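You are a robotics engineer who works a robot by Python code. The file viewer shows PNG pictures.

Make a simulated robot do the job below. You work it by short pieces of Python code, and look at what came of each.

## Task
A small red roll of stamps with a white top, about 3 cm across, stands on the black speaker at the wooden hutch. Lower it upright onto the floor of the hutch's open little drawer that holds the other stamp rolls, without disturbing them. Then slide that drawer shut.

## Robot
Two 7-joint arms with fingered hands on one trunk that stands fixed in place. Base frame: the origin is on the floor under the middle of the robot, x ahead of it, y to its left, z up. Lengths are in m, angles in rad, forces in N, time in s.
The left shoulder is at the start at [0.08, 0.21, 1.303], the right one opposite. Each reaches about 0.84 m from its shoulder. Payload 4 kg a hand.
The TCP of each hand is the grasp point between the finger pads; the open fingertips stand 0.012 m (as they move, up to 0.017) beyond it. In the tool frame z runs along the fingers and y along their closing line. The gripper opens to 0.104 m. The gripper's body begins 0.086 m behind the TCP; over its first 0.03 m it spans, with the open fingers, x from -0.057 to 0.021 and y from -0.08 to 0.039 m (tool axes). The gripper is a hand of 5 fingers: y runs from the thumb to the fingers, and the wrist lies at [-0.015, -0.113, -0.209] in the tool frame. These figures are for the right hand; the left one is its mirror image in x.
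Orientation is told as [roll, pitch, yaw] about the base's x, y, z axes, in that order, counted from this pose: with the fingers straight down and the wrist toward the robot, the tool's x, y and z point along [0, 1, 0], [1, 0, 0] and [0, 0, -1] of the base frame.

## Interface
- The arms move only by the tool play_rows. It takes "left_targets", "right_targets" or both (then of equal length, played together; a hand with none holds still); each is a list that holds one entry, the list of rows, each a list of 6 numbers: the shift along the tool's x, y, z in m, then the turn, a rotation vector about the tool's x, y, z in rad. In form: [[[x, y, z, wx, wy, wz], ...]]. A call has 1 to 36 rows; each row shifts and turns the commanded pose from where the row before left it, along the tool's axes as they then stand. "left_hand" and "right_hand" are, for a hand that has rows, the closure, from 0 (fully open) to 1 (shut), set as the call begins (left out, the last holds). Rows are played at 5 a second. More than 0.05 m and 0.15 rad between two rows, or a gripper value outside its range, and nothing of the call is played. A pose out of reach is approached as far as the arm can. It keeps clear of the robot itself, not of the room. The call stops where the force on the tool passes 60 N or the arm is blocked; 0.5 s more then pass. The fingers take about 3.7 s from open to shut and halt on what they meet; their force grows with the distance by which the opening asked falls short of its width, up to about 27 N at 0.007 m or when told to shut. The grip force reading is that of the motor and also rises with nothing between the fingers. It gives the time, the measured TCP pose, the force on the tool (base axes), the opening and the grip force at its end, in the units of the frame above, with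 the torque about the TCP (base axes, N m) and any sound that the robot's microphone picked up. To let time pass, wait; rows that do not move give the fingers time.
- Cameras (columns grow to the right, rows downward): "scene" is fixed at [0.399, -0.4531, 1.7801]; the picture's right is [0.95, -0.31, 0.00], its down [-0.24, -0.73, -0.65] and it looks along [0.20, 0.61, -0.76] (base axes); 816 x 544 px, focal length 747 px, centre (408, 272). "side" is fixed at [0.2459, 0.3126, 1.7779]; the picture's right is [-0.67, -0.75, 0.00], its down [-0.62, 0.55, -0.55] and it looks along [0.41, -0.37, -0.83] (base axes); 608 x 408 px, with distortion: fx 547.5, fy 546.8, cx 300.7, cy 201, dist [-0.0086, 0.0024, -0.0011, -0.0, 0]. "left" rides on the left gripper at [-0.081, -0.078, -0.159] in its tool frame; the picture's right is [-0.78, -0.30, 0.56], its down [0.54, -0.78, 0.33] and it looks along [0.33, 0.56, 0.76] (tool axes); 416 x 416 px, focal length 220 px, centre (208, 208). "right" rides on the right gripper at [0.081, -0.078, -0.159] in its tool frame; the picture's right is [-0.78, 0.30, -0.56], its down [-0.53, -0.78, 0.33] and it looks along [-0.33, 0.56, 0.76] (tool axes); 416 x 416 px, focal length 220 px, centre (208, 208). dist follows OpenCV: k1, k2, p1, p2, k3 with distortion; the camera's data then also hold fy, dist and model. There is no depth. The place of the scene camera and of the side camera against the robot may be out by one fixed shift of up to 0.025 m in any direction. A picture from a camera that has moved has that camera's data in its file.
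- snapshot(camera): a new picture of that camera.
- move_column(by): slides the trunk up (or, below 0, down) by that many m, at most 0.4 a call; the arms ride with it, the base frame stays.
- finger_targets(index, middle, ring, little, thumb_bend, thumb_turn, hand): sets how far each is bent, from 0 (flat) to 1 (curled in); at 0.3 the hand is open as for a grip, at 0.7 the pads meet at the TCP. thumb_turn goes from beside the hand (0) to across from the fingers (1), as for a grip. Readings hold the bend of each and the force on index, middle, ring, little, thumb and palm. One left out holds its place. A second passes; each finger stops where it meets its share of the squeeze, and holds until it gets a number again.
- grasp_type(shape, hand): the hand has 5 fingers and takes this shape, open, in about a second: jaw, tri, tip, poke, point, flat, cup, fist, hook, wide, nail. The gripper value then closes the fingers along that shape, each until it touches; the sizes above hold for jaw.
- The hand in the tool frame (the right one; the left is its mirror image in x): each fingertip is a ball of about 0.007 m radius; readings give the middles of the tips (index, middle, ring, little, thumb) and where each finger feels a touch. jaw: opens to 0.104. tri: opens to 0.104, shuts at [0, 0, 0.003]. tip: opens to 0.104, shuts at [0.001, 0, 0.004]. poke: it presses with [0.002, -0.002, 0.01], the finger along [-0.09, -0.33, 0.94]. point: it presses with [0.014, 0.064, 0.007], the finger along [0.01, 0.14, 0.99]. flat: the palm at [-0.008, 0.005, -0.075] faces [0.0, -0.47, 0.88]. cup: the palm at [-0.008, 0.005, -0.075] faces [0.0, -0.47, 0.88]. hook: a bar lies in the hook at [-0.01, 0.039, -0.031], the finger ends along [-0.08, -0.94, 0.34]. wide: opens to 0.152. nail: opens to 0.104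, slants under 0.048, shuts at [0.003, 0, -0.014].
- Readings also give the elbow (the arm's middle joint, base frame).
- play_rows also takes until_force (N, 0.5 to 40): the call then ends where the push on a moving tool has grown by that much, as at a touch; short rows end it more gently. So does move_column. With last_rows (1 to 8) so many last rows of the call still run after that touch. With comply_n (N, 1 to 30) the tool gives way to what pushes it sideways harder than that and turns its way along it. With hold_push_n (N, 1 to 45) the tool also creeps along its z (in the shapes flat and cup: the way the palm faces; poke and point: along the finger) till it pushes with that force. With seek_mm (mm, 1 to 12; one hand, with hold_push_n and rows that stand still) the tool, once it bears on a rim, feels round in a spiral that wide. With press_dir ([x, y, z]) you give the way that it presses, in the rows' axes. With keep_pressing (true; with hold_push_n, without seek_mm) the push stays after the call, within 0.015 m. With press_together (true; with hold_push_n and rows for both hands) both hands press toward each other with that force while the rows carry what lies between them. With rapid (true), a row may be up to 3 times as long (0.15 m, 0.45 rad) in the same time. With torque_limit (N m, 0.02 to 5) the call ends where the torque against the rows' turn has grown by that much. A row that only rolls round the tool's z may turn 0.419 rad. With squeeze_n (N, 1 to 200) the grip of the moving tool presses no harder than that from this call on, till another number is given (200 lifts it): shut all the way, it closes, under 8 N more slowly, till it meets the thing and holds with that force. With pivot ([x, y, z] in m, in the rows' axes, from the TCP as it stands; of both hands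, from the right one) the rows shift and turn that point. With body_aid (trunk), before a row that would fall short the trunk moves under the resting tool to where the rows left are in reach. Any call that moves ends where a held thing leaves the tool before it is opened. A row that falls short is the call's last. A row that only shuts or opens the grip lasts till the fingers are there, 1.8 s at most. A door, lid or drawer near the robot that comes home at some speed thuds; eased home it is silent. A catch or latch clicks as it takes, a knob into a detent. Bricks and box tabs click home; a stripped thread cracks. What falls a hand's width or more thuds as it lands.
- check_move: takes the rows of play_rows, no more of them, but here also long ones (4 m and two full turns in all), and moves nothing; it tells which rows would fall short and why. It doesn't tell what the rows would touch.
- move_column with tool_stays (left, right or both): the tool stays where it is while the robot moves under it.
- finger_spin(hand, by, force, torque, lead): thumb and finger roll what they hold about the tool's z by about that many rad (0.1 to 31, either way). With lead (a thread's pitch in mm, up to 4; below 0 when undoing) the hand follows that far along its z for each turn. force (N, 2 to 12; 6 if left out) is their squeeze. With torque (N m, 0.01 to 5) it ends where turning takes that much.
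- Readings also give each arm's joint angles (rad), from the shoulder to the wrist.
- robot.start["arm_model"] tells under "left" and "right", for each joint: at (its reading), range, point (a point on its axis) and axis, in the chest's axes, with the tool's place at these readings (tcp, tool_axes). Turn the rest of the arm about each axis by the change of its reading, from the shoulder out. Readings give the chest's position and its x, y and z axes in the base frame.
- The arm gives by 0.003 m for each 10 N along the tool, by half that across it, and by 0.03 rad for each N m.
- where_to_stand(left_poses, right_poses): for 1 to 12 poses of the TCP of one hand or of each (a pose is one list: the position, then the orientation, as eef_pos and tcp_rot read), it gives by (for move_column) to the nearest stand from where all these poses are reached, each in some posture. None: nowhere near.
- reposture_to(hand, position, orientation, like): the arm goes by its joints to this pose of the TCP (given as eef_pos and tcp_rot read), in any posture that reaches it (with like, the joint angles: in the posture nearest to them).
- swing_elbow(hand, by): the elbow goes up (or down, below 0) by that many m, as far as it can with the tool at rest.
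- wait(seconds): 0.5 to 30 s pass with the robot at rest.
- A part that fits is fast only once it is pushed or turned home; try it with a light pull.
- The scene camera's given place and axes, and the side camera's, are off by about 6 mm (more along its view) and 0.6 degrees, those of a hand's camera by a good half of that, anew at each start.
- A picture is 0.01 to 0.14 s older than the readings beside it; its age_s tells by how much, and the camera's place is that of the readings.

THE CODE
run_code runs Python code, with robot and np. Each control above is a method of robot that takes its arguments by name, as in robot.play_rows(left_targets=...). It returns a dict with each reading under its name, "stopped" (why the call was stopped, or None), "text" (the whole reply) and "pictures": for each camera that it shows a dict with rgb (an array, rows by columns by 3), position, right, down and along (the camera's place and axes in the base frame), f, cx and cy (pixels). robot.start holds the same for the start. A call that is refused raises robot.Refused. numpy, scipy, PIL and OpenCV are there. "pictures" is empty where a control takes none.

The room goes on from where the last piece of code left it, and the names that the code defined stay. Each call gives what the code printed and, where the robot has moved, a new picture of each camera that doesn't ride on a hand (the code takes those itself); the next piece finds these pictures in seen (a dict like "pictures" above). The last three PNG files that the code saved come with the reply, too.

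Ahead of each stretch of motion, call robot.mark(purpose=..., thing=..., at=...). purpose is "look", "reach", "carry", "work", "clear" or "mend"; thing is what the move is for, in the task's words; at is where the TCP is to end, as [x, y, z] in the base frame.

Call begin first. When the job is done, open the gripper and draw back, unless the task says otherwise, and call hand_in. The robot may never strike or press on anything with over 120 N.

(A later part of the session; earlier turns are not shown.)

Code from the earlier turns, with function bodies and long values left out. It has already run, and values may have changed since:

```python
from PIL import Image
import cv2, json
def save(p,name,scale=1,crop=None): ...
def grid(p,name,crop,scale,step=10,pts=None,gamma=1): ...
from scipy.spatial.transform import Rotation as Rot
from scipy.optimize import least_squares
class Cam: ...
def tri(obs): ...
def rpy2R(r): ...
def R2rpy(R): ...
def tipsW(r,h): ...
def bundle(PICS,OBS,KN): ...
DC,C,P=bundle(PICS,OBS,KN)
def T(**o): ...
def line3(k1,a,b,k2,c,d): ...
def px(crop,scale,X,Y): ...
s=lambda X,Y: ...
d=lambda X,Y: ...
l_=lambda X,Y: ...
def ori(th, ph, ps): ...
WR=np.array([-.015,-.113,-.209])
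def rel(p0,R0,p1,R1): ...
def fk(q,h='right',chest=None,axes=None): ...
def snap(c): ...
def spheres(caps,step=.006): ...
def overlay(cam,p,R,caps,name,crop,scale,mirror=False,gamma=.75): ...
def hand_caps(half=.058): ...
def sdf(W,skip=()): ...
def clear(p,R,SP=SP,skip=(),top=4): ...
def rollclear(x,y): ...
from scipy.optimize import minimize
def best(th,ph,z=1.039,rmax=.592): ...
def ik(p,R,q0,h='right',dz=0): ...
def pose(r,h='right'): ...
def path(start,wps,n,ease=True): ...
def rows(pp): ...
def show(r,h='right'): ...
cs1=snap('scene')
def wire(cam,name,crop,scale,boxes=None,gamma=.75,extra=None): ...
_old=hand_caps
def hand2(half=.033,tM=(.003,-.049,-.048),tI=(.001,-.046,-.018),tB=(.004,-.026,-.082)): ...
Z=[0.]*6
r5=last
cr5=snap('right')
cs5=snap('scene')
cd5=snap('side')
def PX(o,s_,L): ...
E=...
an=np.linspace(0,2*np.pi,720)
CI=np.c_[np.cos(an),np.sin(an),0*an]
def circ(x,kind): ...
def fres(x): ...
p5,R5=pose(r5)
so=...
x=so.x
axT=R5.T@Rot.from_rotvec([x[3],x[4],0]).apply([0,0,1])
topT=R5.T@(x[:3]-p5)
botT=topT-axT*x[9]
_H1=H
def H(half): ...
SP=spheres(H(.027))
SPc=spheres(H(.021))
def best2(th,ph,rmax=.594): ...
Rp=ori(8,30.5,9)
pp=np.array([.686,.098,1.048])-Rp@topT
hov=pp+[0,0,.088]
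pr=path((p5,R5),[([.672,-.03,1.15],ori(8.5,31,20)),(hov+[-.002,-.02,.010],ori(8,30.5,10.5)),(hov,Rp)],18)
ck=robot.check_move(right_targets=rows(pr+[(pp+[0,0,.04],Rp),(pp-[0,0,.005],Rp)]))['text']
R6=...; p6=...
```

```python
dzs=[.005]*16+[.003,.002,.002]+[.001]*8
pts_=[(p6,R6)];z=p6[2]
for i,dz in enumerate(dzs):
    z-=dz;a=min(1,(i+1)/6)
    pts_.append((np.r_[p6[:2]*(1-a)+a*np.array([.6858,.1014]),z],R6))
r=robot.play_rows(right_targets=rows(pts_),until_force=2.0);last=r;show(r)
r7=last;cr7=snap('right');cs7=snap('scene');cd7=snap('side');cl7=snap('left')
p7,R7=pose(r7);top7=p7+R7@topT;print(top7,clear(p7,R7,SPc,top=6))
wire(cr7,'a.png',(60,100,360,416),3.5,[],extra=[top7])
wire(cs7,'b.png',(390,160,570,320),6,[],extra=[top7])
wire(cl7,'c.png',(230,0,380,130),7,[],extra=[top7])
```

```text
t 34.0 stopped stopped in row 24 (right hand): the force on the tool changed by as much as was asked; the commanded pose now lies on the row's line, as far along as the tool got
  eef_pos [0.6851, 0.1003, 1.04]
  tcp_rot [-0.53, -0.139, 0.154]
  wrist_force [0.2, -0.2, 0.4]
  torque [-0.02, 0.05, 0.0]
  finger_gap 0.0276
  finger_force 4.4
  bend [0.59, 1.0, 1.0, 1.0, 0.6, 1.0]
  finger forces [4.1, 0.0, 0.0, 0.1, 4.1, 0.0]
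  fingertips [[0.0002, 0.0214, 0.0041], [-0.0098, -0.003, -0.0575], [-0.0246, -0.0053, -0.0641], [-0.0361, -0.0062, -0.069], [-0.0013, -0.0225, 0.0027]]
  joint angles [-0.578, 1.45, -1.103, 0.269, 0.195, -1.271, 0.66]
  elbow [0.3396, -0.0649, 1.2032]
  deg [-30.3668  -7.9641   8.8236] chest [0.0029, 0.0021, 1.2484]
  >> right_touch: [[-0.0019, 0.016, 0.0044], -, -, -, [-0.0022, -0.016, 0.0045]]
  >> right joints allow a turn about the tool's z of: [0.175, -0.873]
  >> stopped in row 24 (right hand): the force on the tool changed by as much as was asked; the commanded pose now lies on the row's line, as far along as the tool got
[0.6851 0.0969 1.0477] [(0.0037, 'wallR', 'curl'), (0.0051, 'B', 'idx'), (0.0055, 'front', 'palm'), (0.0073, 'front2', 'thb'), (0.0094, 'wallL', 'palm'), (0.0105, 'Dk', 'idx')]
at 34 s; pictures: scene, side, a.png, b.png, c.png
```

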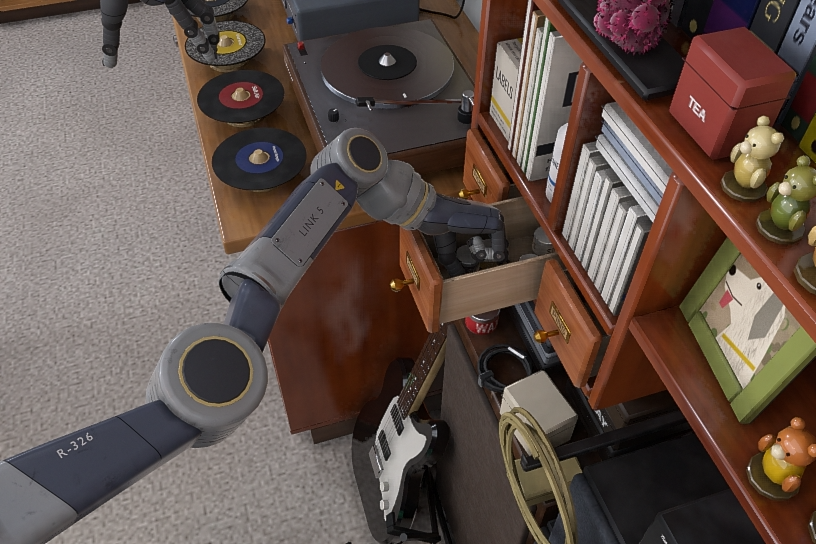

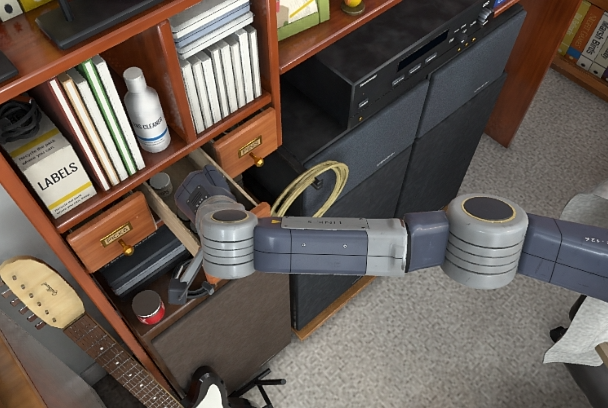

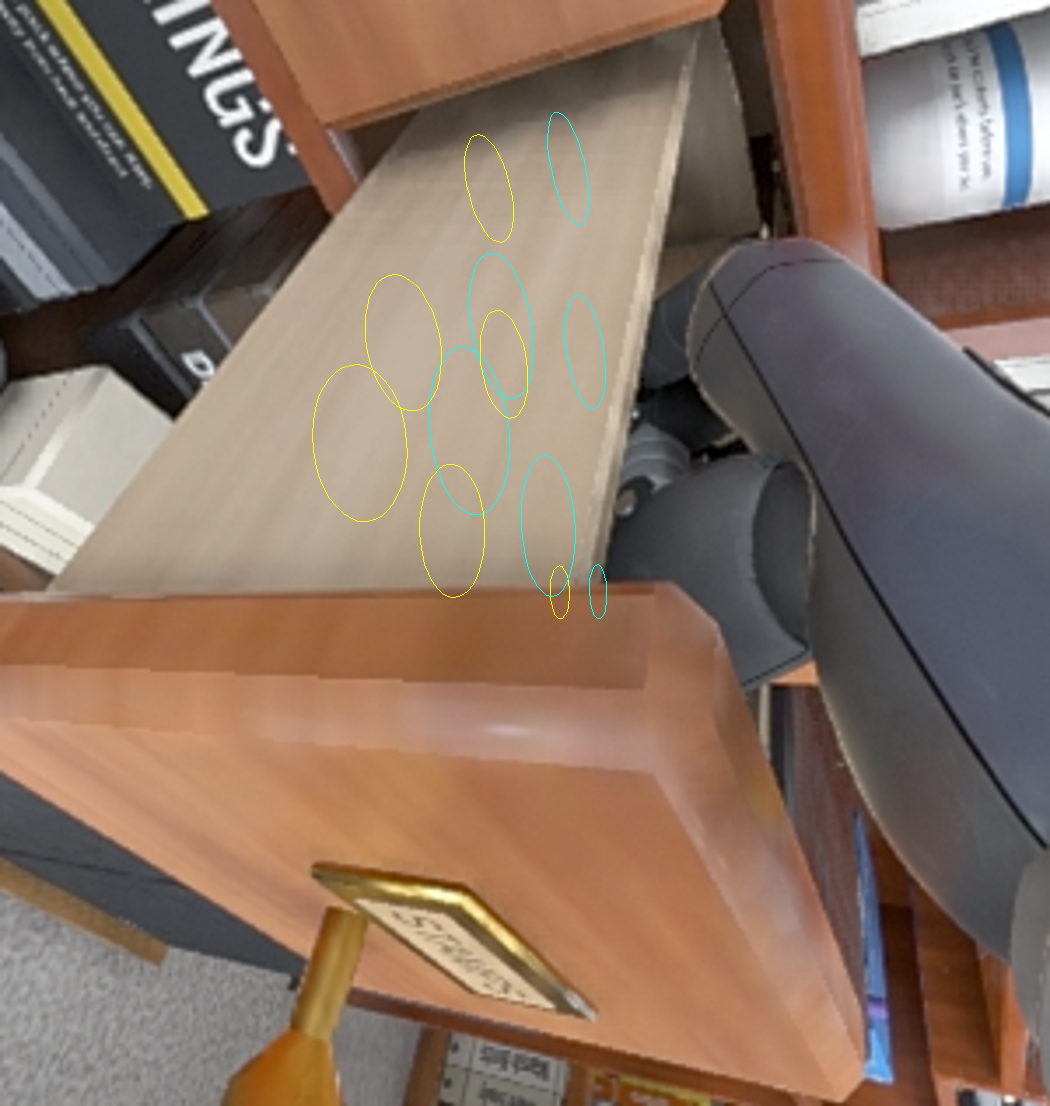

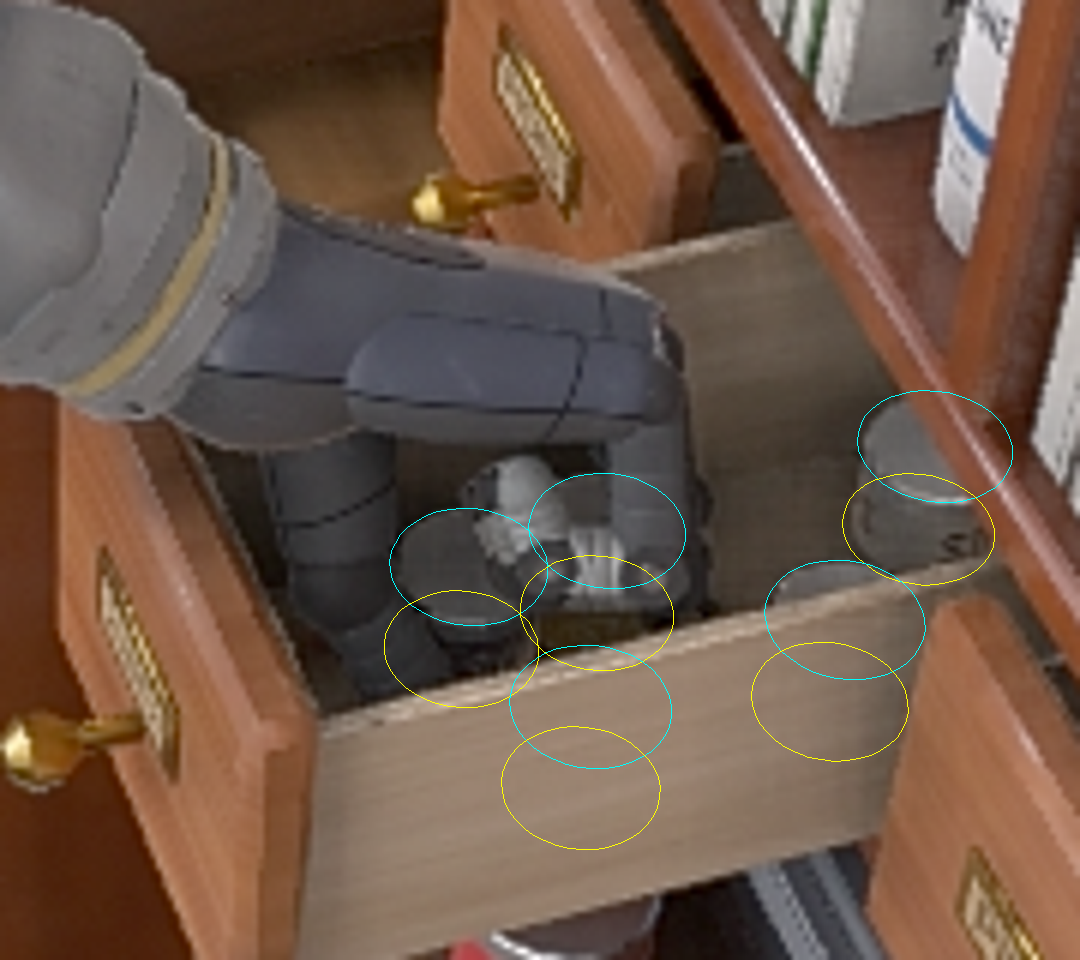

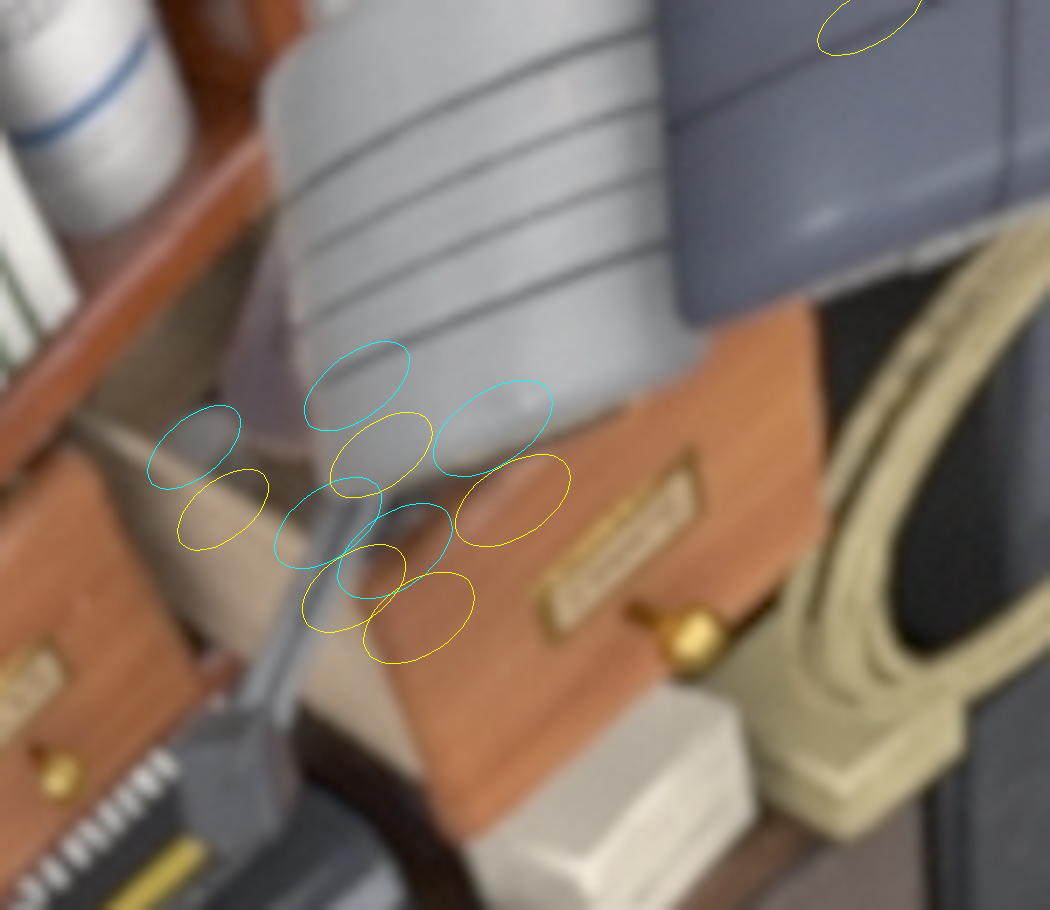

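```python
up=p7+[0,.001,.10]
robot.mark(purpose='clear',thing='red roll of stamps',at=list(up))
r=robot.play_rows(right_targets=[[Z]*3],right_hand=.615);last=r;show(r)
if r['right_finger_gap']>.036 and max(r['right_finger forces'])<.8:
    p,R=pose(r)
    pr=path((p,R),[(p+[0,0,.04],R),(p+[0,0,.07],R),(up+[-.008,-.002,0],R)],12)
    r=robot.play_rows(right_targets=rows(pr));last=r;show(r)
r8=last;cr8=snap('right');cs8=snap('scene');cd8=snap('side');cl8=snap('left')
wire(cr8,'a.png',(20,120,260,360),4.5,[],extra=[top7])
wire(cl8,'c.png',(230,0,380,130),7,[],extra=[top7])
```

```text
t 35.8 stopped None
  eef_pos [0.684, 0.1005, 1.0394]
  tcp_rot [-0.53, -0.139, 0.154]
  wrist_force [-0.5, -0.2, 0.2]
  torque [0.01, 0.01, 0.01]
  finger_gap 0.0397
  finger_force 0.1
  bend [0.54, 0.93, 0.95, 0.96, 0.55, 1.0]
  finger forces [0.1, 0.0, 0.0, 0.0, 0.1, 0.0]
  fingertips [[0.0002, 0.0272, 0.0042], [-0.0091, -0.0046, -0.0463], [-0.0254, -0.0071, -0.0564], [-0.0364, -0.0078, -0.0619], [-0.0002, -0.0286, 0.0027]]
  joint angles [-0.576, 1.45, -1.103, 0.274, 0.195, -1.274, 0.661]
  elbow [0.3396, -0.0649, 1.2032]
  deg [-30.3668  -7.9641   8.8236] chest [0.0029, 0.0021, 1.2484]
  >> left_mean force: [-0.07, -0.17, -0.02]
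  >> right_mean force: [-0.04, -0.02, 0.22]
  >> right joints allow a turn about the tool's z of: [0.175, -0.873]
t 38.6 stopped None
  eef_pos [0.678, 0.0979, 1.14]
  tcp_rot [-0.53, -0.139, 0.154]
  wrist_force [-0.3, -0.4, -0.1]
  torque [0.01, -0.02, 0.04]
  finger_gap 0.0397
  finger_force 0.1
  bend [0.54, 0.93, 0.95, 0.96, 0.55, 1.0]
  finger forces [0.0, 0.0, 0.0, 0.1, 0.0, 0.1]
  fingertips [[0.0002, 0.0272, 0.0042], [-0.0091, -0.0046, -0.0463], [-0.0254, -0.0071, -0.0564], [-0.0364, -0.0078, -0.0619], [-0.0002, -0.0286, 0.0027]]
  joint angles [-0.56, 1.602, -1.045, 0.328, 0.211, -1.414, 0.532]
  elbow [0.3441, -0.0651, 1.2478]
  deg [-30.3668  -7.9641   8.8236] chest [0.0029, 0.0021, 1.2484]
  >> right joints allow a turn about the tool's z of: [0.175, -0.698]
at 39 s; pictures: scene, side, a.png, c.png
```

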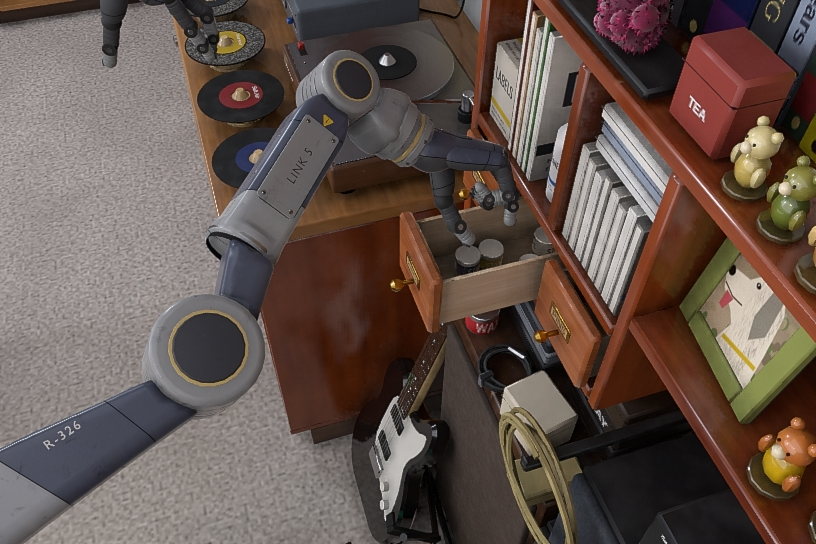

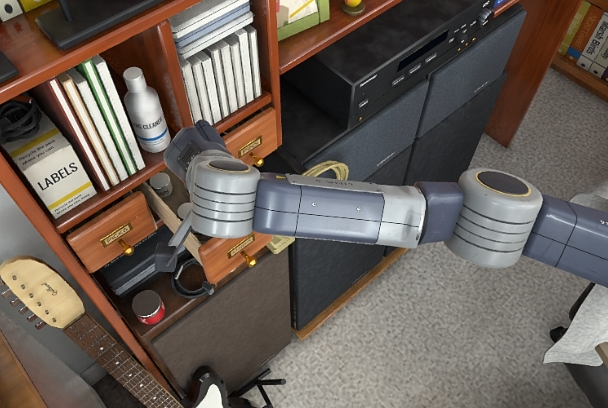

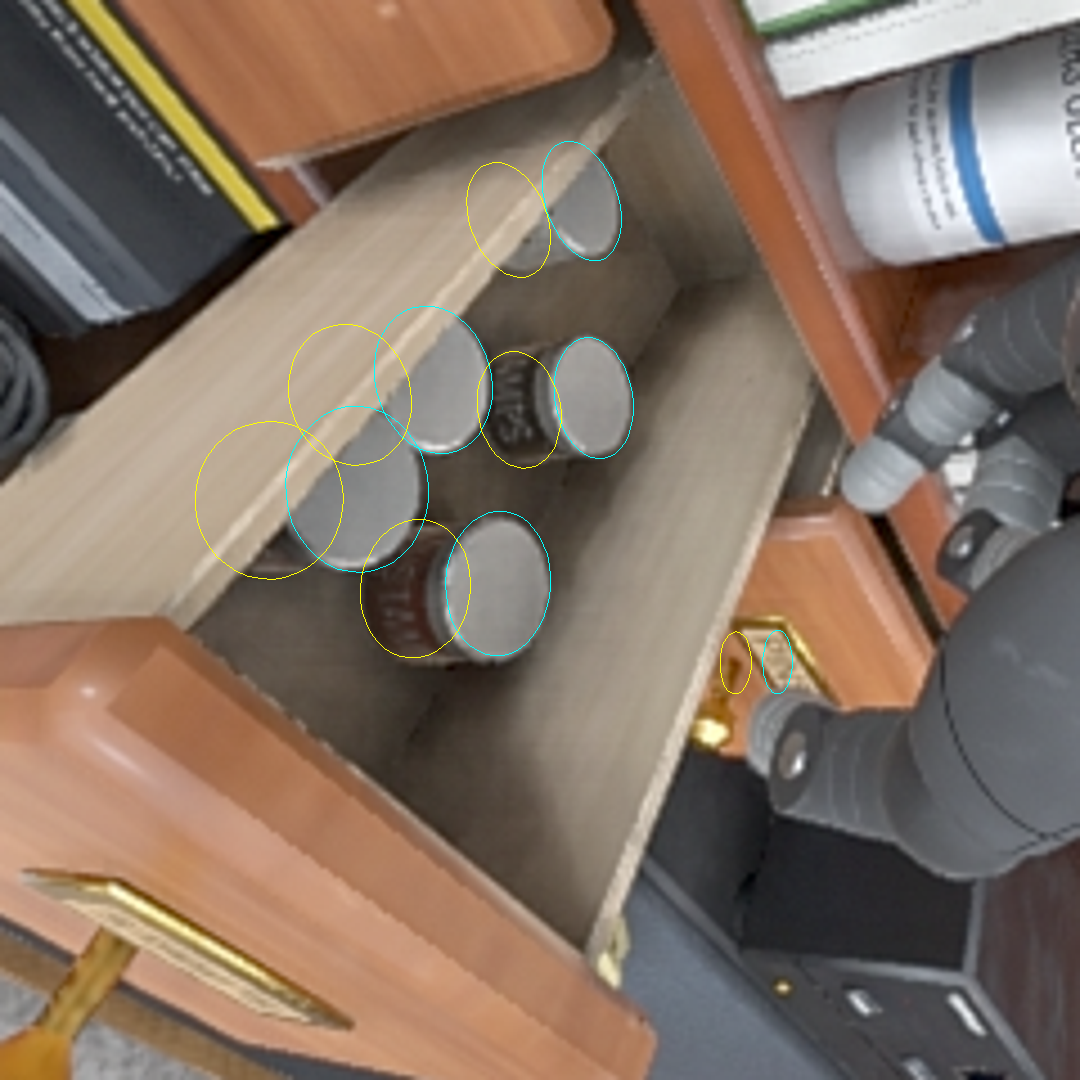

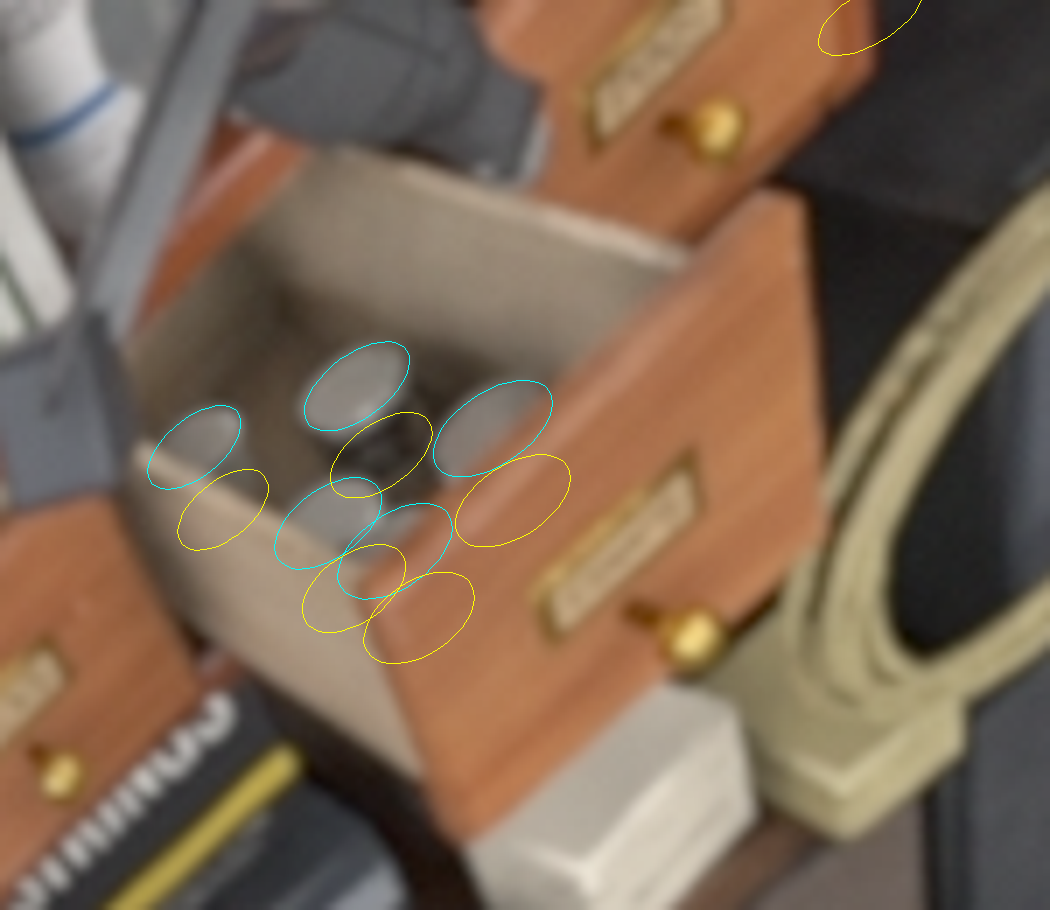

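```python
p,R=pose(r8);Rs=ori(55,15,18);SPs=spheres(H(.0075))
ps0=np.array([.565,.122,1.085])
pr=path((p,R),[([.605,.108,1.152],ori(30,23,14)),([.558,.118,1.125],ori(48,17,17)),(ps0,Rs)],16)
print([(clear(a,b,SP,top=1)[0][0],clear(a,b,SPs,top=1)[0]) for a,b in pr])
ck=robot.check_move(right_targets=rows(pr+[(ps0+[.08,0,0],Rs),(ps0+[.17,0,0],Rs)]))['text'];print(ck)
if ck.startswith('every') and min(clear(a,b,SPs,top=1)[0][0] for a,b in pr)>.006:
    robot.mark(purpose='reach',thing='little drawer',at=list(ps0))
    r=robot.play_rows(right_targets=rows(pr),right_hand=.97);last=r;show(r)
    r9=last;cr9=snap('right');cs9=snap('scene');cd9=snap('side');cl9=snap('left')
    wire(cd9,'a.png',(130,135,330,300),6,[],extra=[top7])
    save(cr9.rgb,'b.png',2)
```

```text
[(0.0325, (0.0381, 'wallR', 'ttip')), (0.0336, (0.0405, 'wallR', 'ttip')), (0.0293, (0.0394, 'front', 'thb')), (0.0243, (0.0363, 'front', 'ttip')), (0.0205, (0.0329, 'front', 'ttip')), (0.0189, (0.0295, 'front', 'ttip')), (0.0179, (0.0264, 'front', 'ttip')), (0.0182, (0.0258, 'front', 'ttip')), (0.022, (0.0249, 'front', 'ttip')), (0.0289, (0.0253, 'front', 'ttip')), (0.0363, (0.0283, 'front', 'itip')), (0.0322, (0.0285, 'front', 'itip')), (0.0279, (0.0269, 'front', 'itip')), (0.021, (0.0236, 'front', 'itip')), (0.0136, (0.0218, 'front', 'itip')), (0.0086, (0.0195, 'front', 'itip')), (0.004, (0.0146, 'knobM', 'ttip'))]
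every row is in reach
right fingertips at the last pose, as now bent (base frame): [[0.754, 0.128, 1.106], [0.695, 0.113, 1.11], [0.688, 0.097, 1.115], [0.683, 0.085, 1.119], [0.723, 0.118, 1.061]]
t 42.9 stopped None
  eef_pos [0.567, 0.1234, 1.0854]
  tcp_rot [-0.256, -0.955, 0.31]
  wrist_force [0.1, -0.3, 0.1]
  torque [0.01, 0.0, -0.03]
  finger_gap 0.0018
  finger_force 0.0
  bend [0.68, 0.93, 0.95, 0.96, 0.69, 1.0]
  finger forces [0.0, 0.1, 0.0, 0.0, 0.0, 0.0]
  fingertips [[0.0007, 0.0084, 0.0043], [-0.0077, -0.0039, -0.0476], [-0.0254, -0.0071, -0.0564], [-0.0364, -0.0078, -0.0619], [-0.0006, -0.0084, 0.0029]]
  joint angles [-0.061, 1.065, -1.524, 1.511, -0.553, -1.45, 1.419]
  elbow [0.3418, -0.2123, 1.1]
  deg [-14.6677 -54.7175  17.7617] chest [0.0025, 0.0016, 1.2479]
  >> right joints allow a turn about the tool's z of: [2.094, -1.571]
at 43 s; pictures: scene, side, a.png, b.png
```

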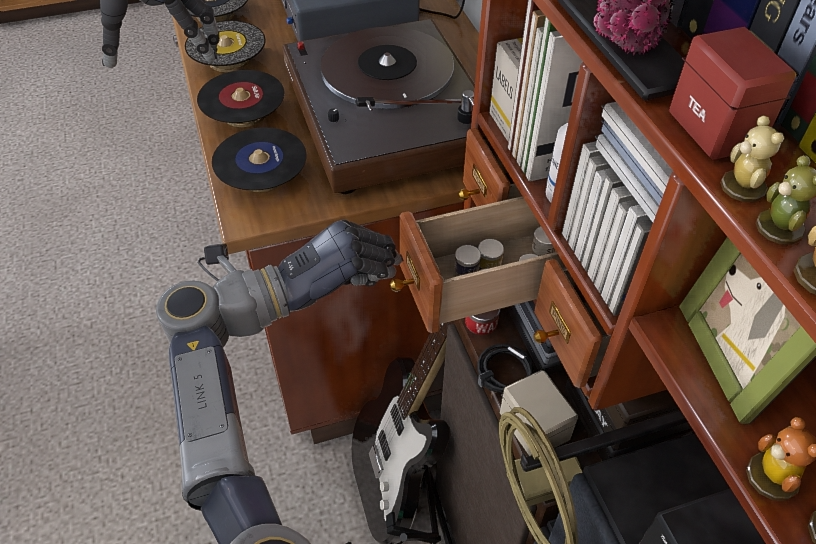

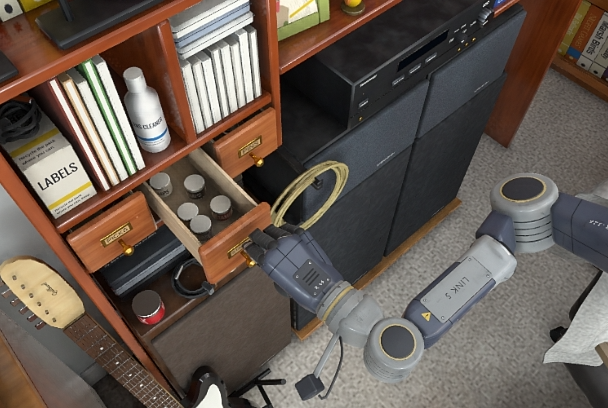

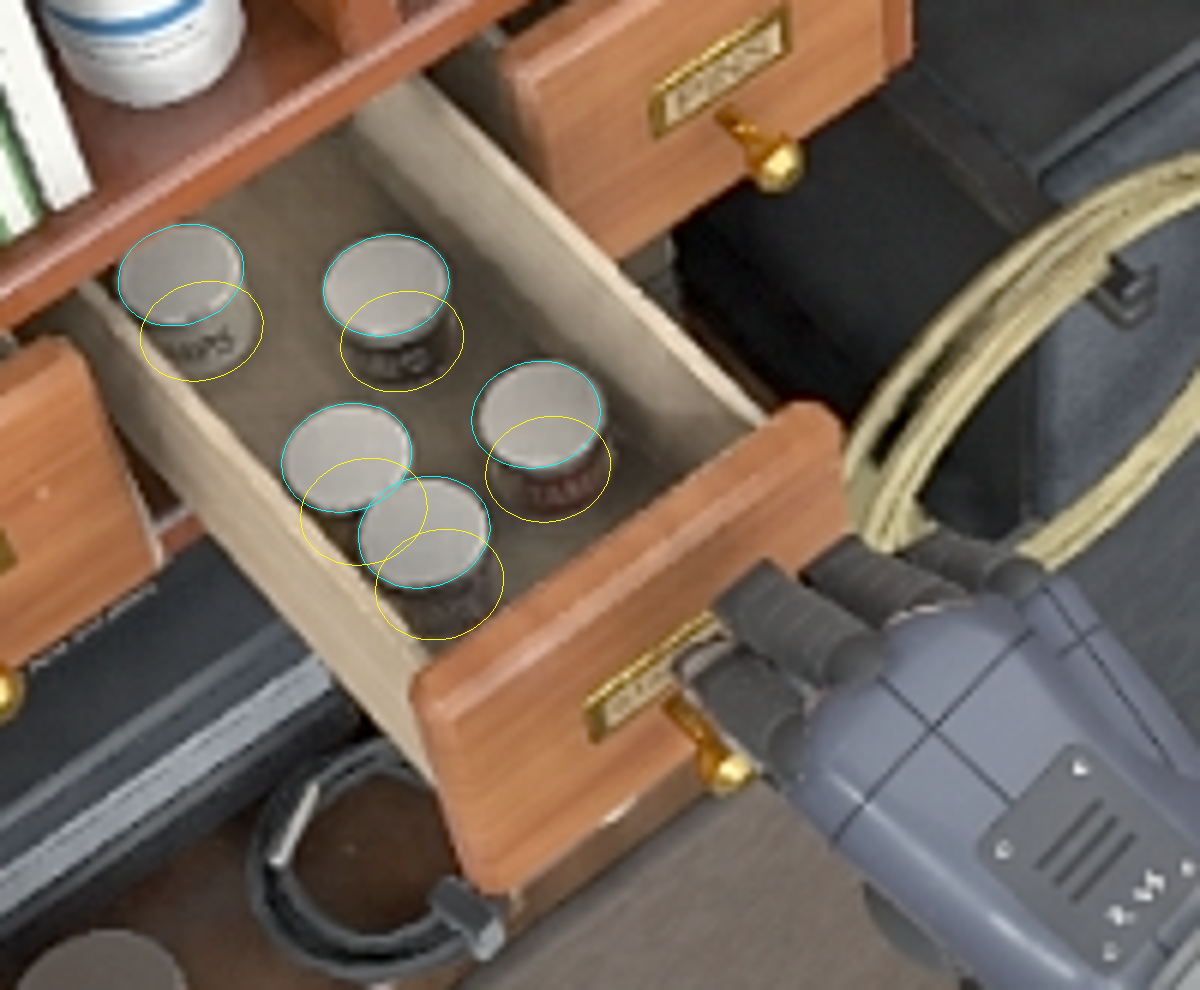

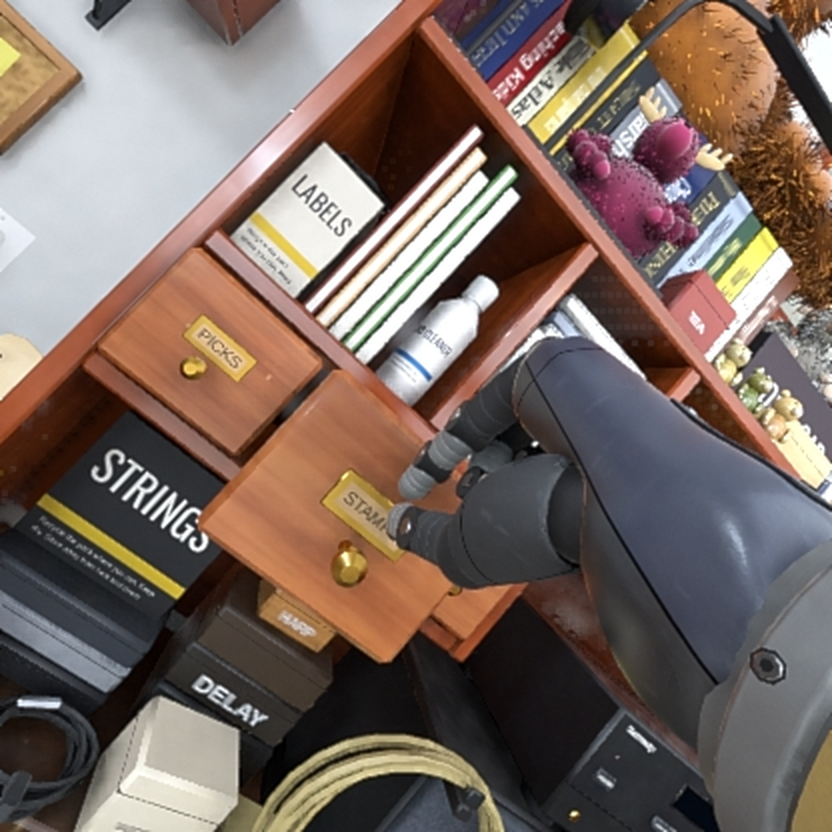

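```python
p,R=pose(r9)
dx=[.004]*5+[.0055]*22+[.004,.003]+[.002]*7
print(sum(dx),p[0]+sum(dx))
robot.mark(purpose='work',thing='little drawer',at=[.722,.123,1.085])
r=robot.play_rows(right_targets=[[list(R.T@np.array([a,0,0]))+[0,0,0] for a in dx]],until_force=9);last=r;show(r)
r10=last;cr10=snap('right');cs10=snap('scene');cd10=snap('side');cl10=snap('left')
grid(cs10.rgb,'a.png',(430,110,640,420),4,20)
grid(cd10.rgb,'b.png',(50,90,300,290),4,20)
save(cr10.rgb,'c.png',2)
```

```text
0.162 0.729
t 51.1 stopped stopped in row 36 (right hand): the force on the tool changed by as much as was asked; the commanded pose now lies on the row's line, as far along as the tool got
  eef_pos [0.7189, 0.123, 1.0861]
  tcp_rot [-0.254, -0.956, 0.309]
  wrist_force [-7.4, -1.4, -0.1]
  torque [0.0, -0.01, 0.03]
  finger_gap 0.0
  finger_force 0.0
  bend [0.69, 0.93, 0.95, 0.96, 0.69, 1.0]
  finger forces [7.1, 0.0, 0.0, 0.1, 0.1, 0.0]
  fingertips [[0.0007, 0.006, 0.0033], [-0.0077, -0.0039, -0.0476], [-0.0254, -0.0071, -0.0564], [-0.0364, -0.0078, -0.0619], [-0.0006, -0.0084, 0.0029]]
  joint angles [-0.159, 1.213, -1.433, 0.925, -0.496, -0.983, 1.587]
  elbow [0.3579, -0.1848, 1.137]
  deg [-14.5531 -54.7748  17.7044] chest [0.0011, 0.0013, 1.2467]
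  >> right_touch: [[0.0042, 0.0094, 0.0115], -, -, -, -]
  >> right joints allow a turn about the tool's z of: [1.047, -1.396]
  >> stopped in row 36 (right hand): the force on the tool changed by as much as was asked; the commanded pose now lies on the row's line, as far along as the tool got
at 51 s; pictures: scene, side, a.png, b.png, c.png
```

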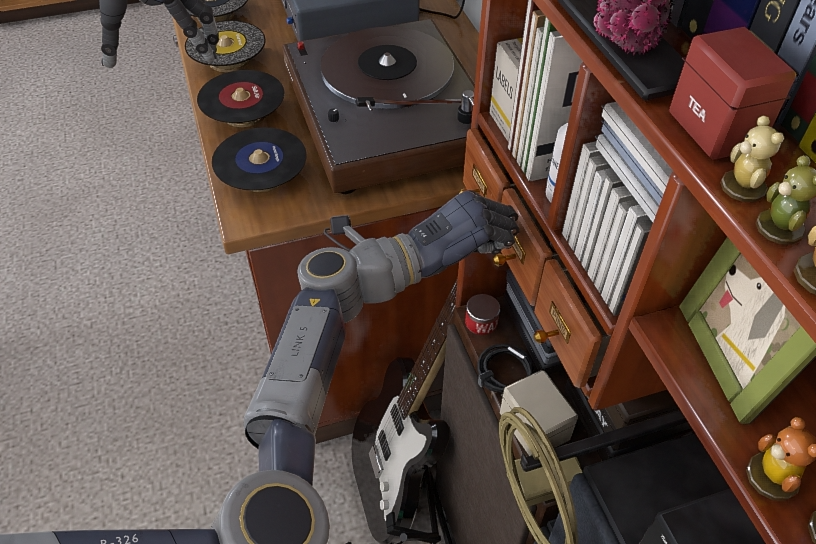

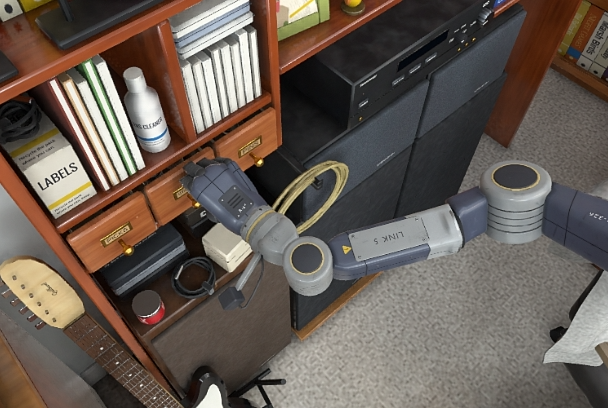

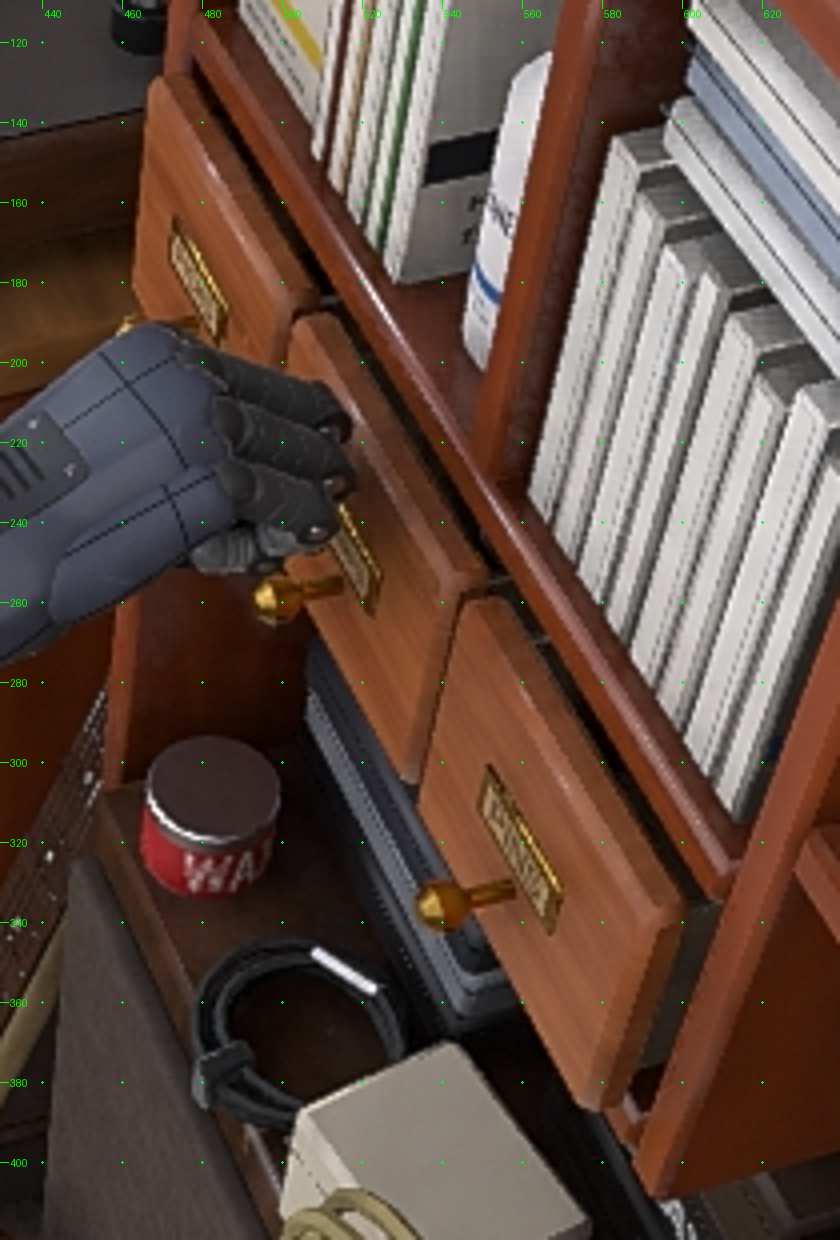

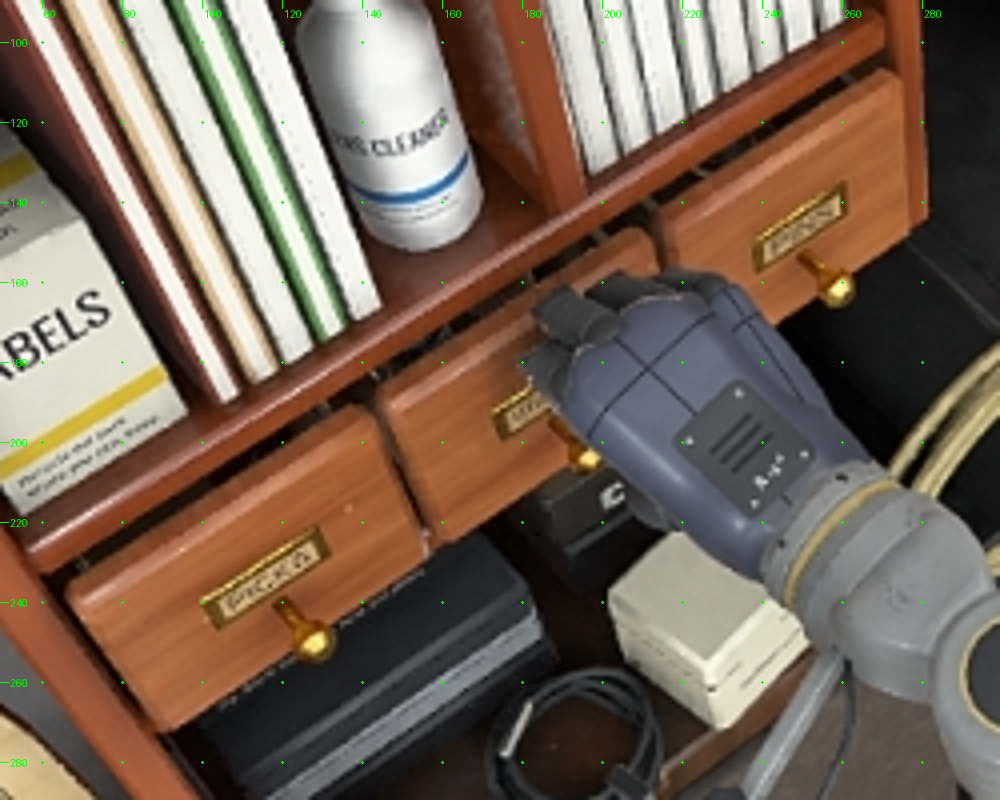

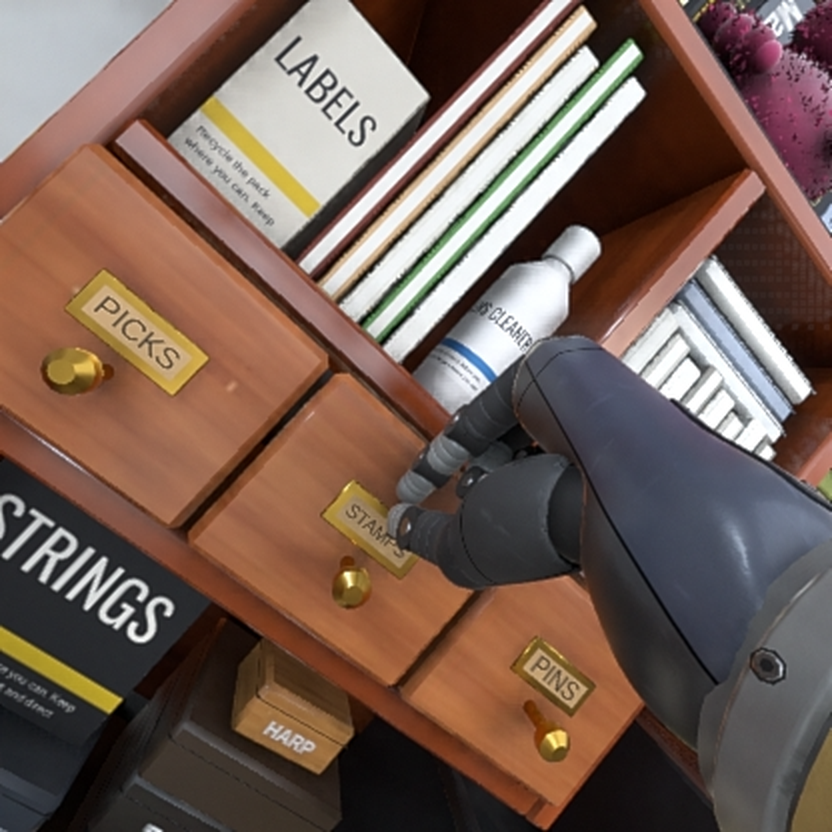

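```python
p,R=pose(r10);end=np.array([.55,.03,1.14])
pr=path((p,R),[(p+[-.06,-.003,.008],R),(end,ori(40,10,15))],16)
robot.mark(purpose='clear',thing='little drawer',at=list(end))
r=robot.play_rows(right_targets=rows(pr),right_hand=0.0);last=r;show(r)
cr11=snap('right');cs11=snap('scene');cd11=snap('side')
km=(P['knobL']+P['knobR'])/2
grid(cs11.rgb,'a.png',(440,150,600,380),5,20,pts=cs11.proj(np.array([km,P['knobL'],P['knobR']])))
grid(cd11.rgb,'b.png',(50,90,300,290),4,20,pts=cd11.proj(np.array([km,P['knobL'],P['knobR']])))
df=np.abs(cv2.GaussianBlur(cs11.rgb,(3,3),0).astype(int)-cv2.GaussianBlur(cs1.rgb,(3,3),0)).max(2)
Image.fromarray(np.clip(df*4,0,255).astype(np.uint8)).save('c.png')
```

```text
t 54.7 stopped None
  eef_pos [0.5527, 0.031, 1.1393]
  tcp_rot [-0.182, -0.705, 0.268]
  wrist_force [0.0, 0.5, -0.5]
  torque [0.0, 0.0, 0.0]
  finger_gap 0.0978
  finger_force 0.1
  bend [0.31, 0.93, 0.95, 0.96, 0.33, 0.97]
  finger forces [0.0, 0.0, 0.0, 0.0, 0.1, 0.0]
  fingertips [[-0.0002, 0.0592, 0.0019], [-0.0077, -0.0039, -0.0476], [-0.0254, -0.0071, -0.0564], [-0.0364, -0.0078, -0.0619], [0.0008, -0.0597, 0.0016]]
  joint angles [0.227, 1.168, -1.342, 1.874, -0.091, -1.503, 1.086]
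  elbow [0.3437, -0.2898, 1.1231]
  deg [-10.4278 -40.3935  15.3553] chest [0.0018, 0.0013, 1.246]
  >> right joints allow a turn about the tool's z of: [2.967, -4.189]
at 55 s; pictures: scene, side, a.png, b.png, c.png
```

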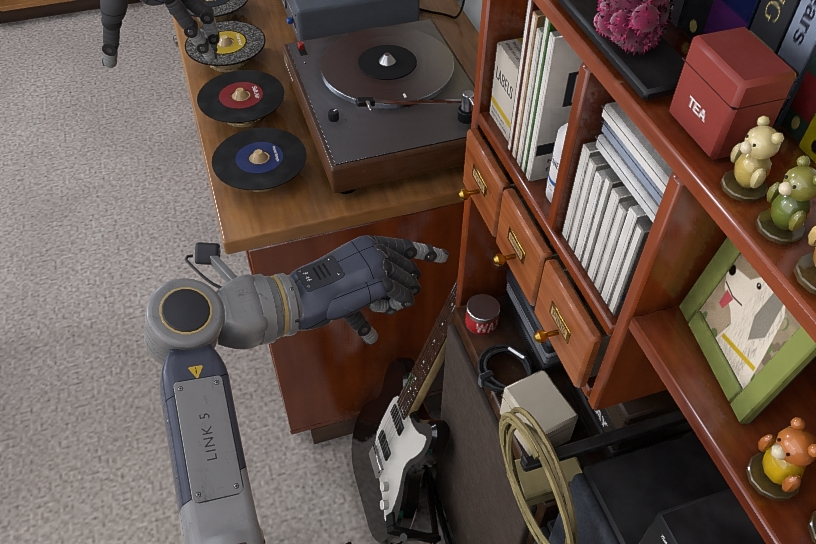

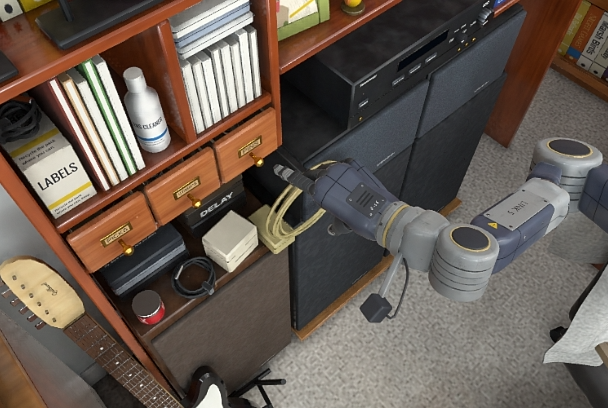

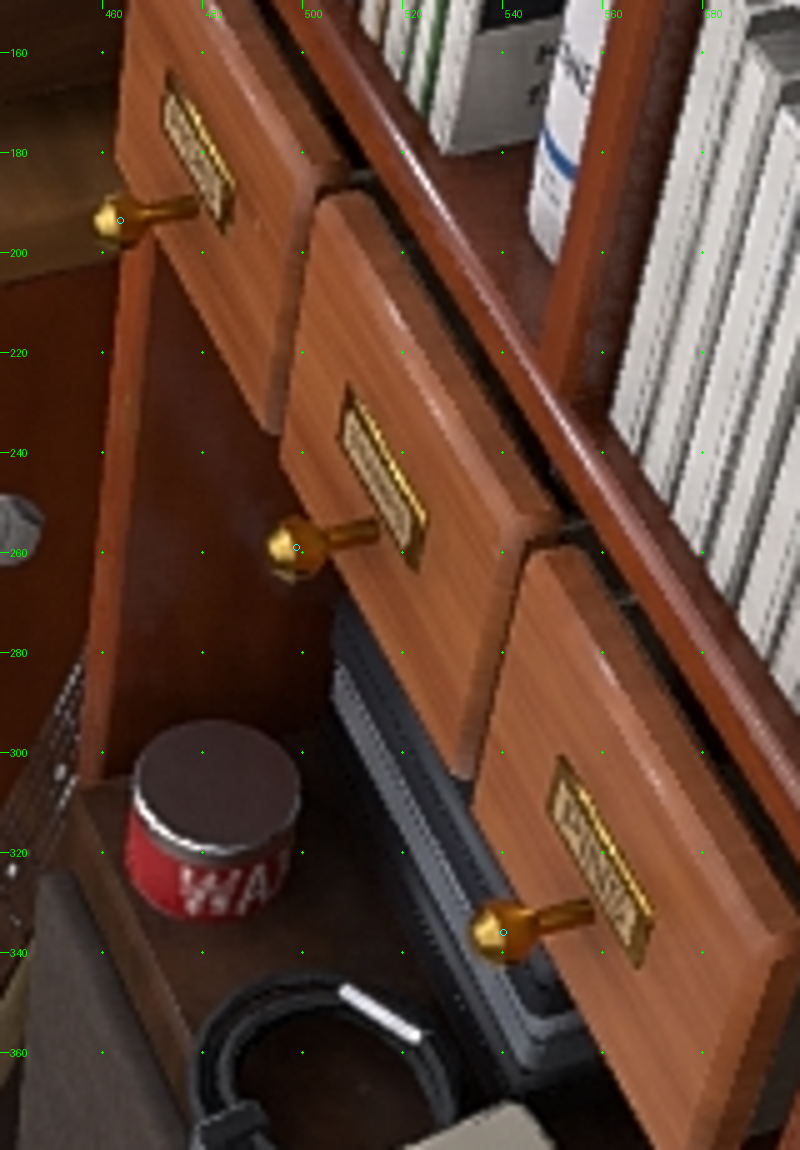

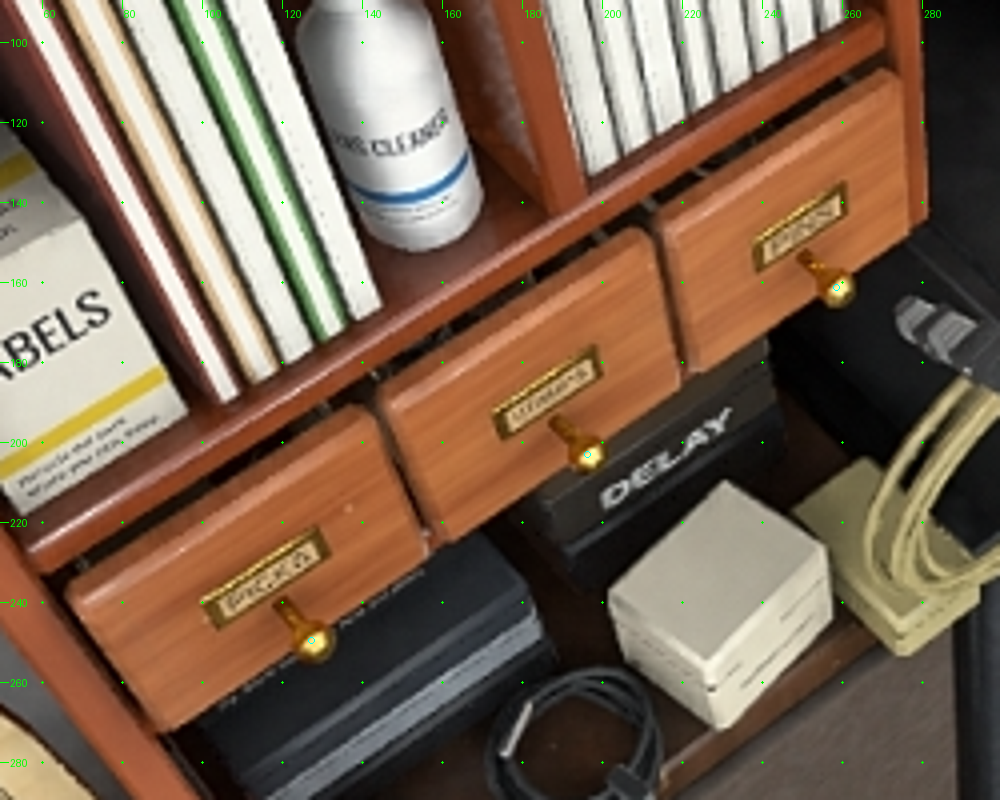

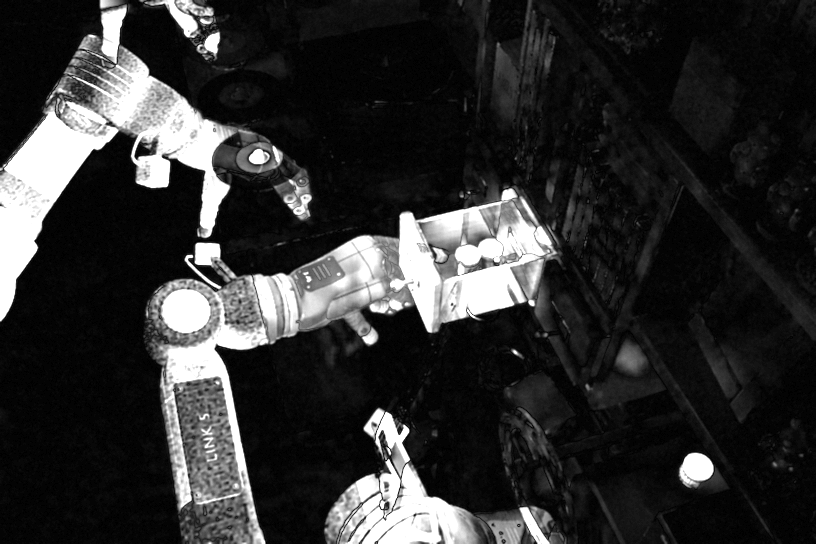

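Request:
hand_in()

```text
Handed in.
```

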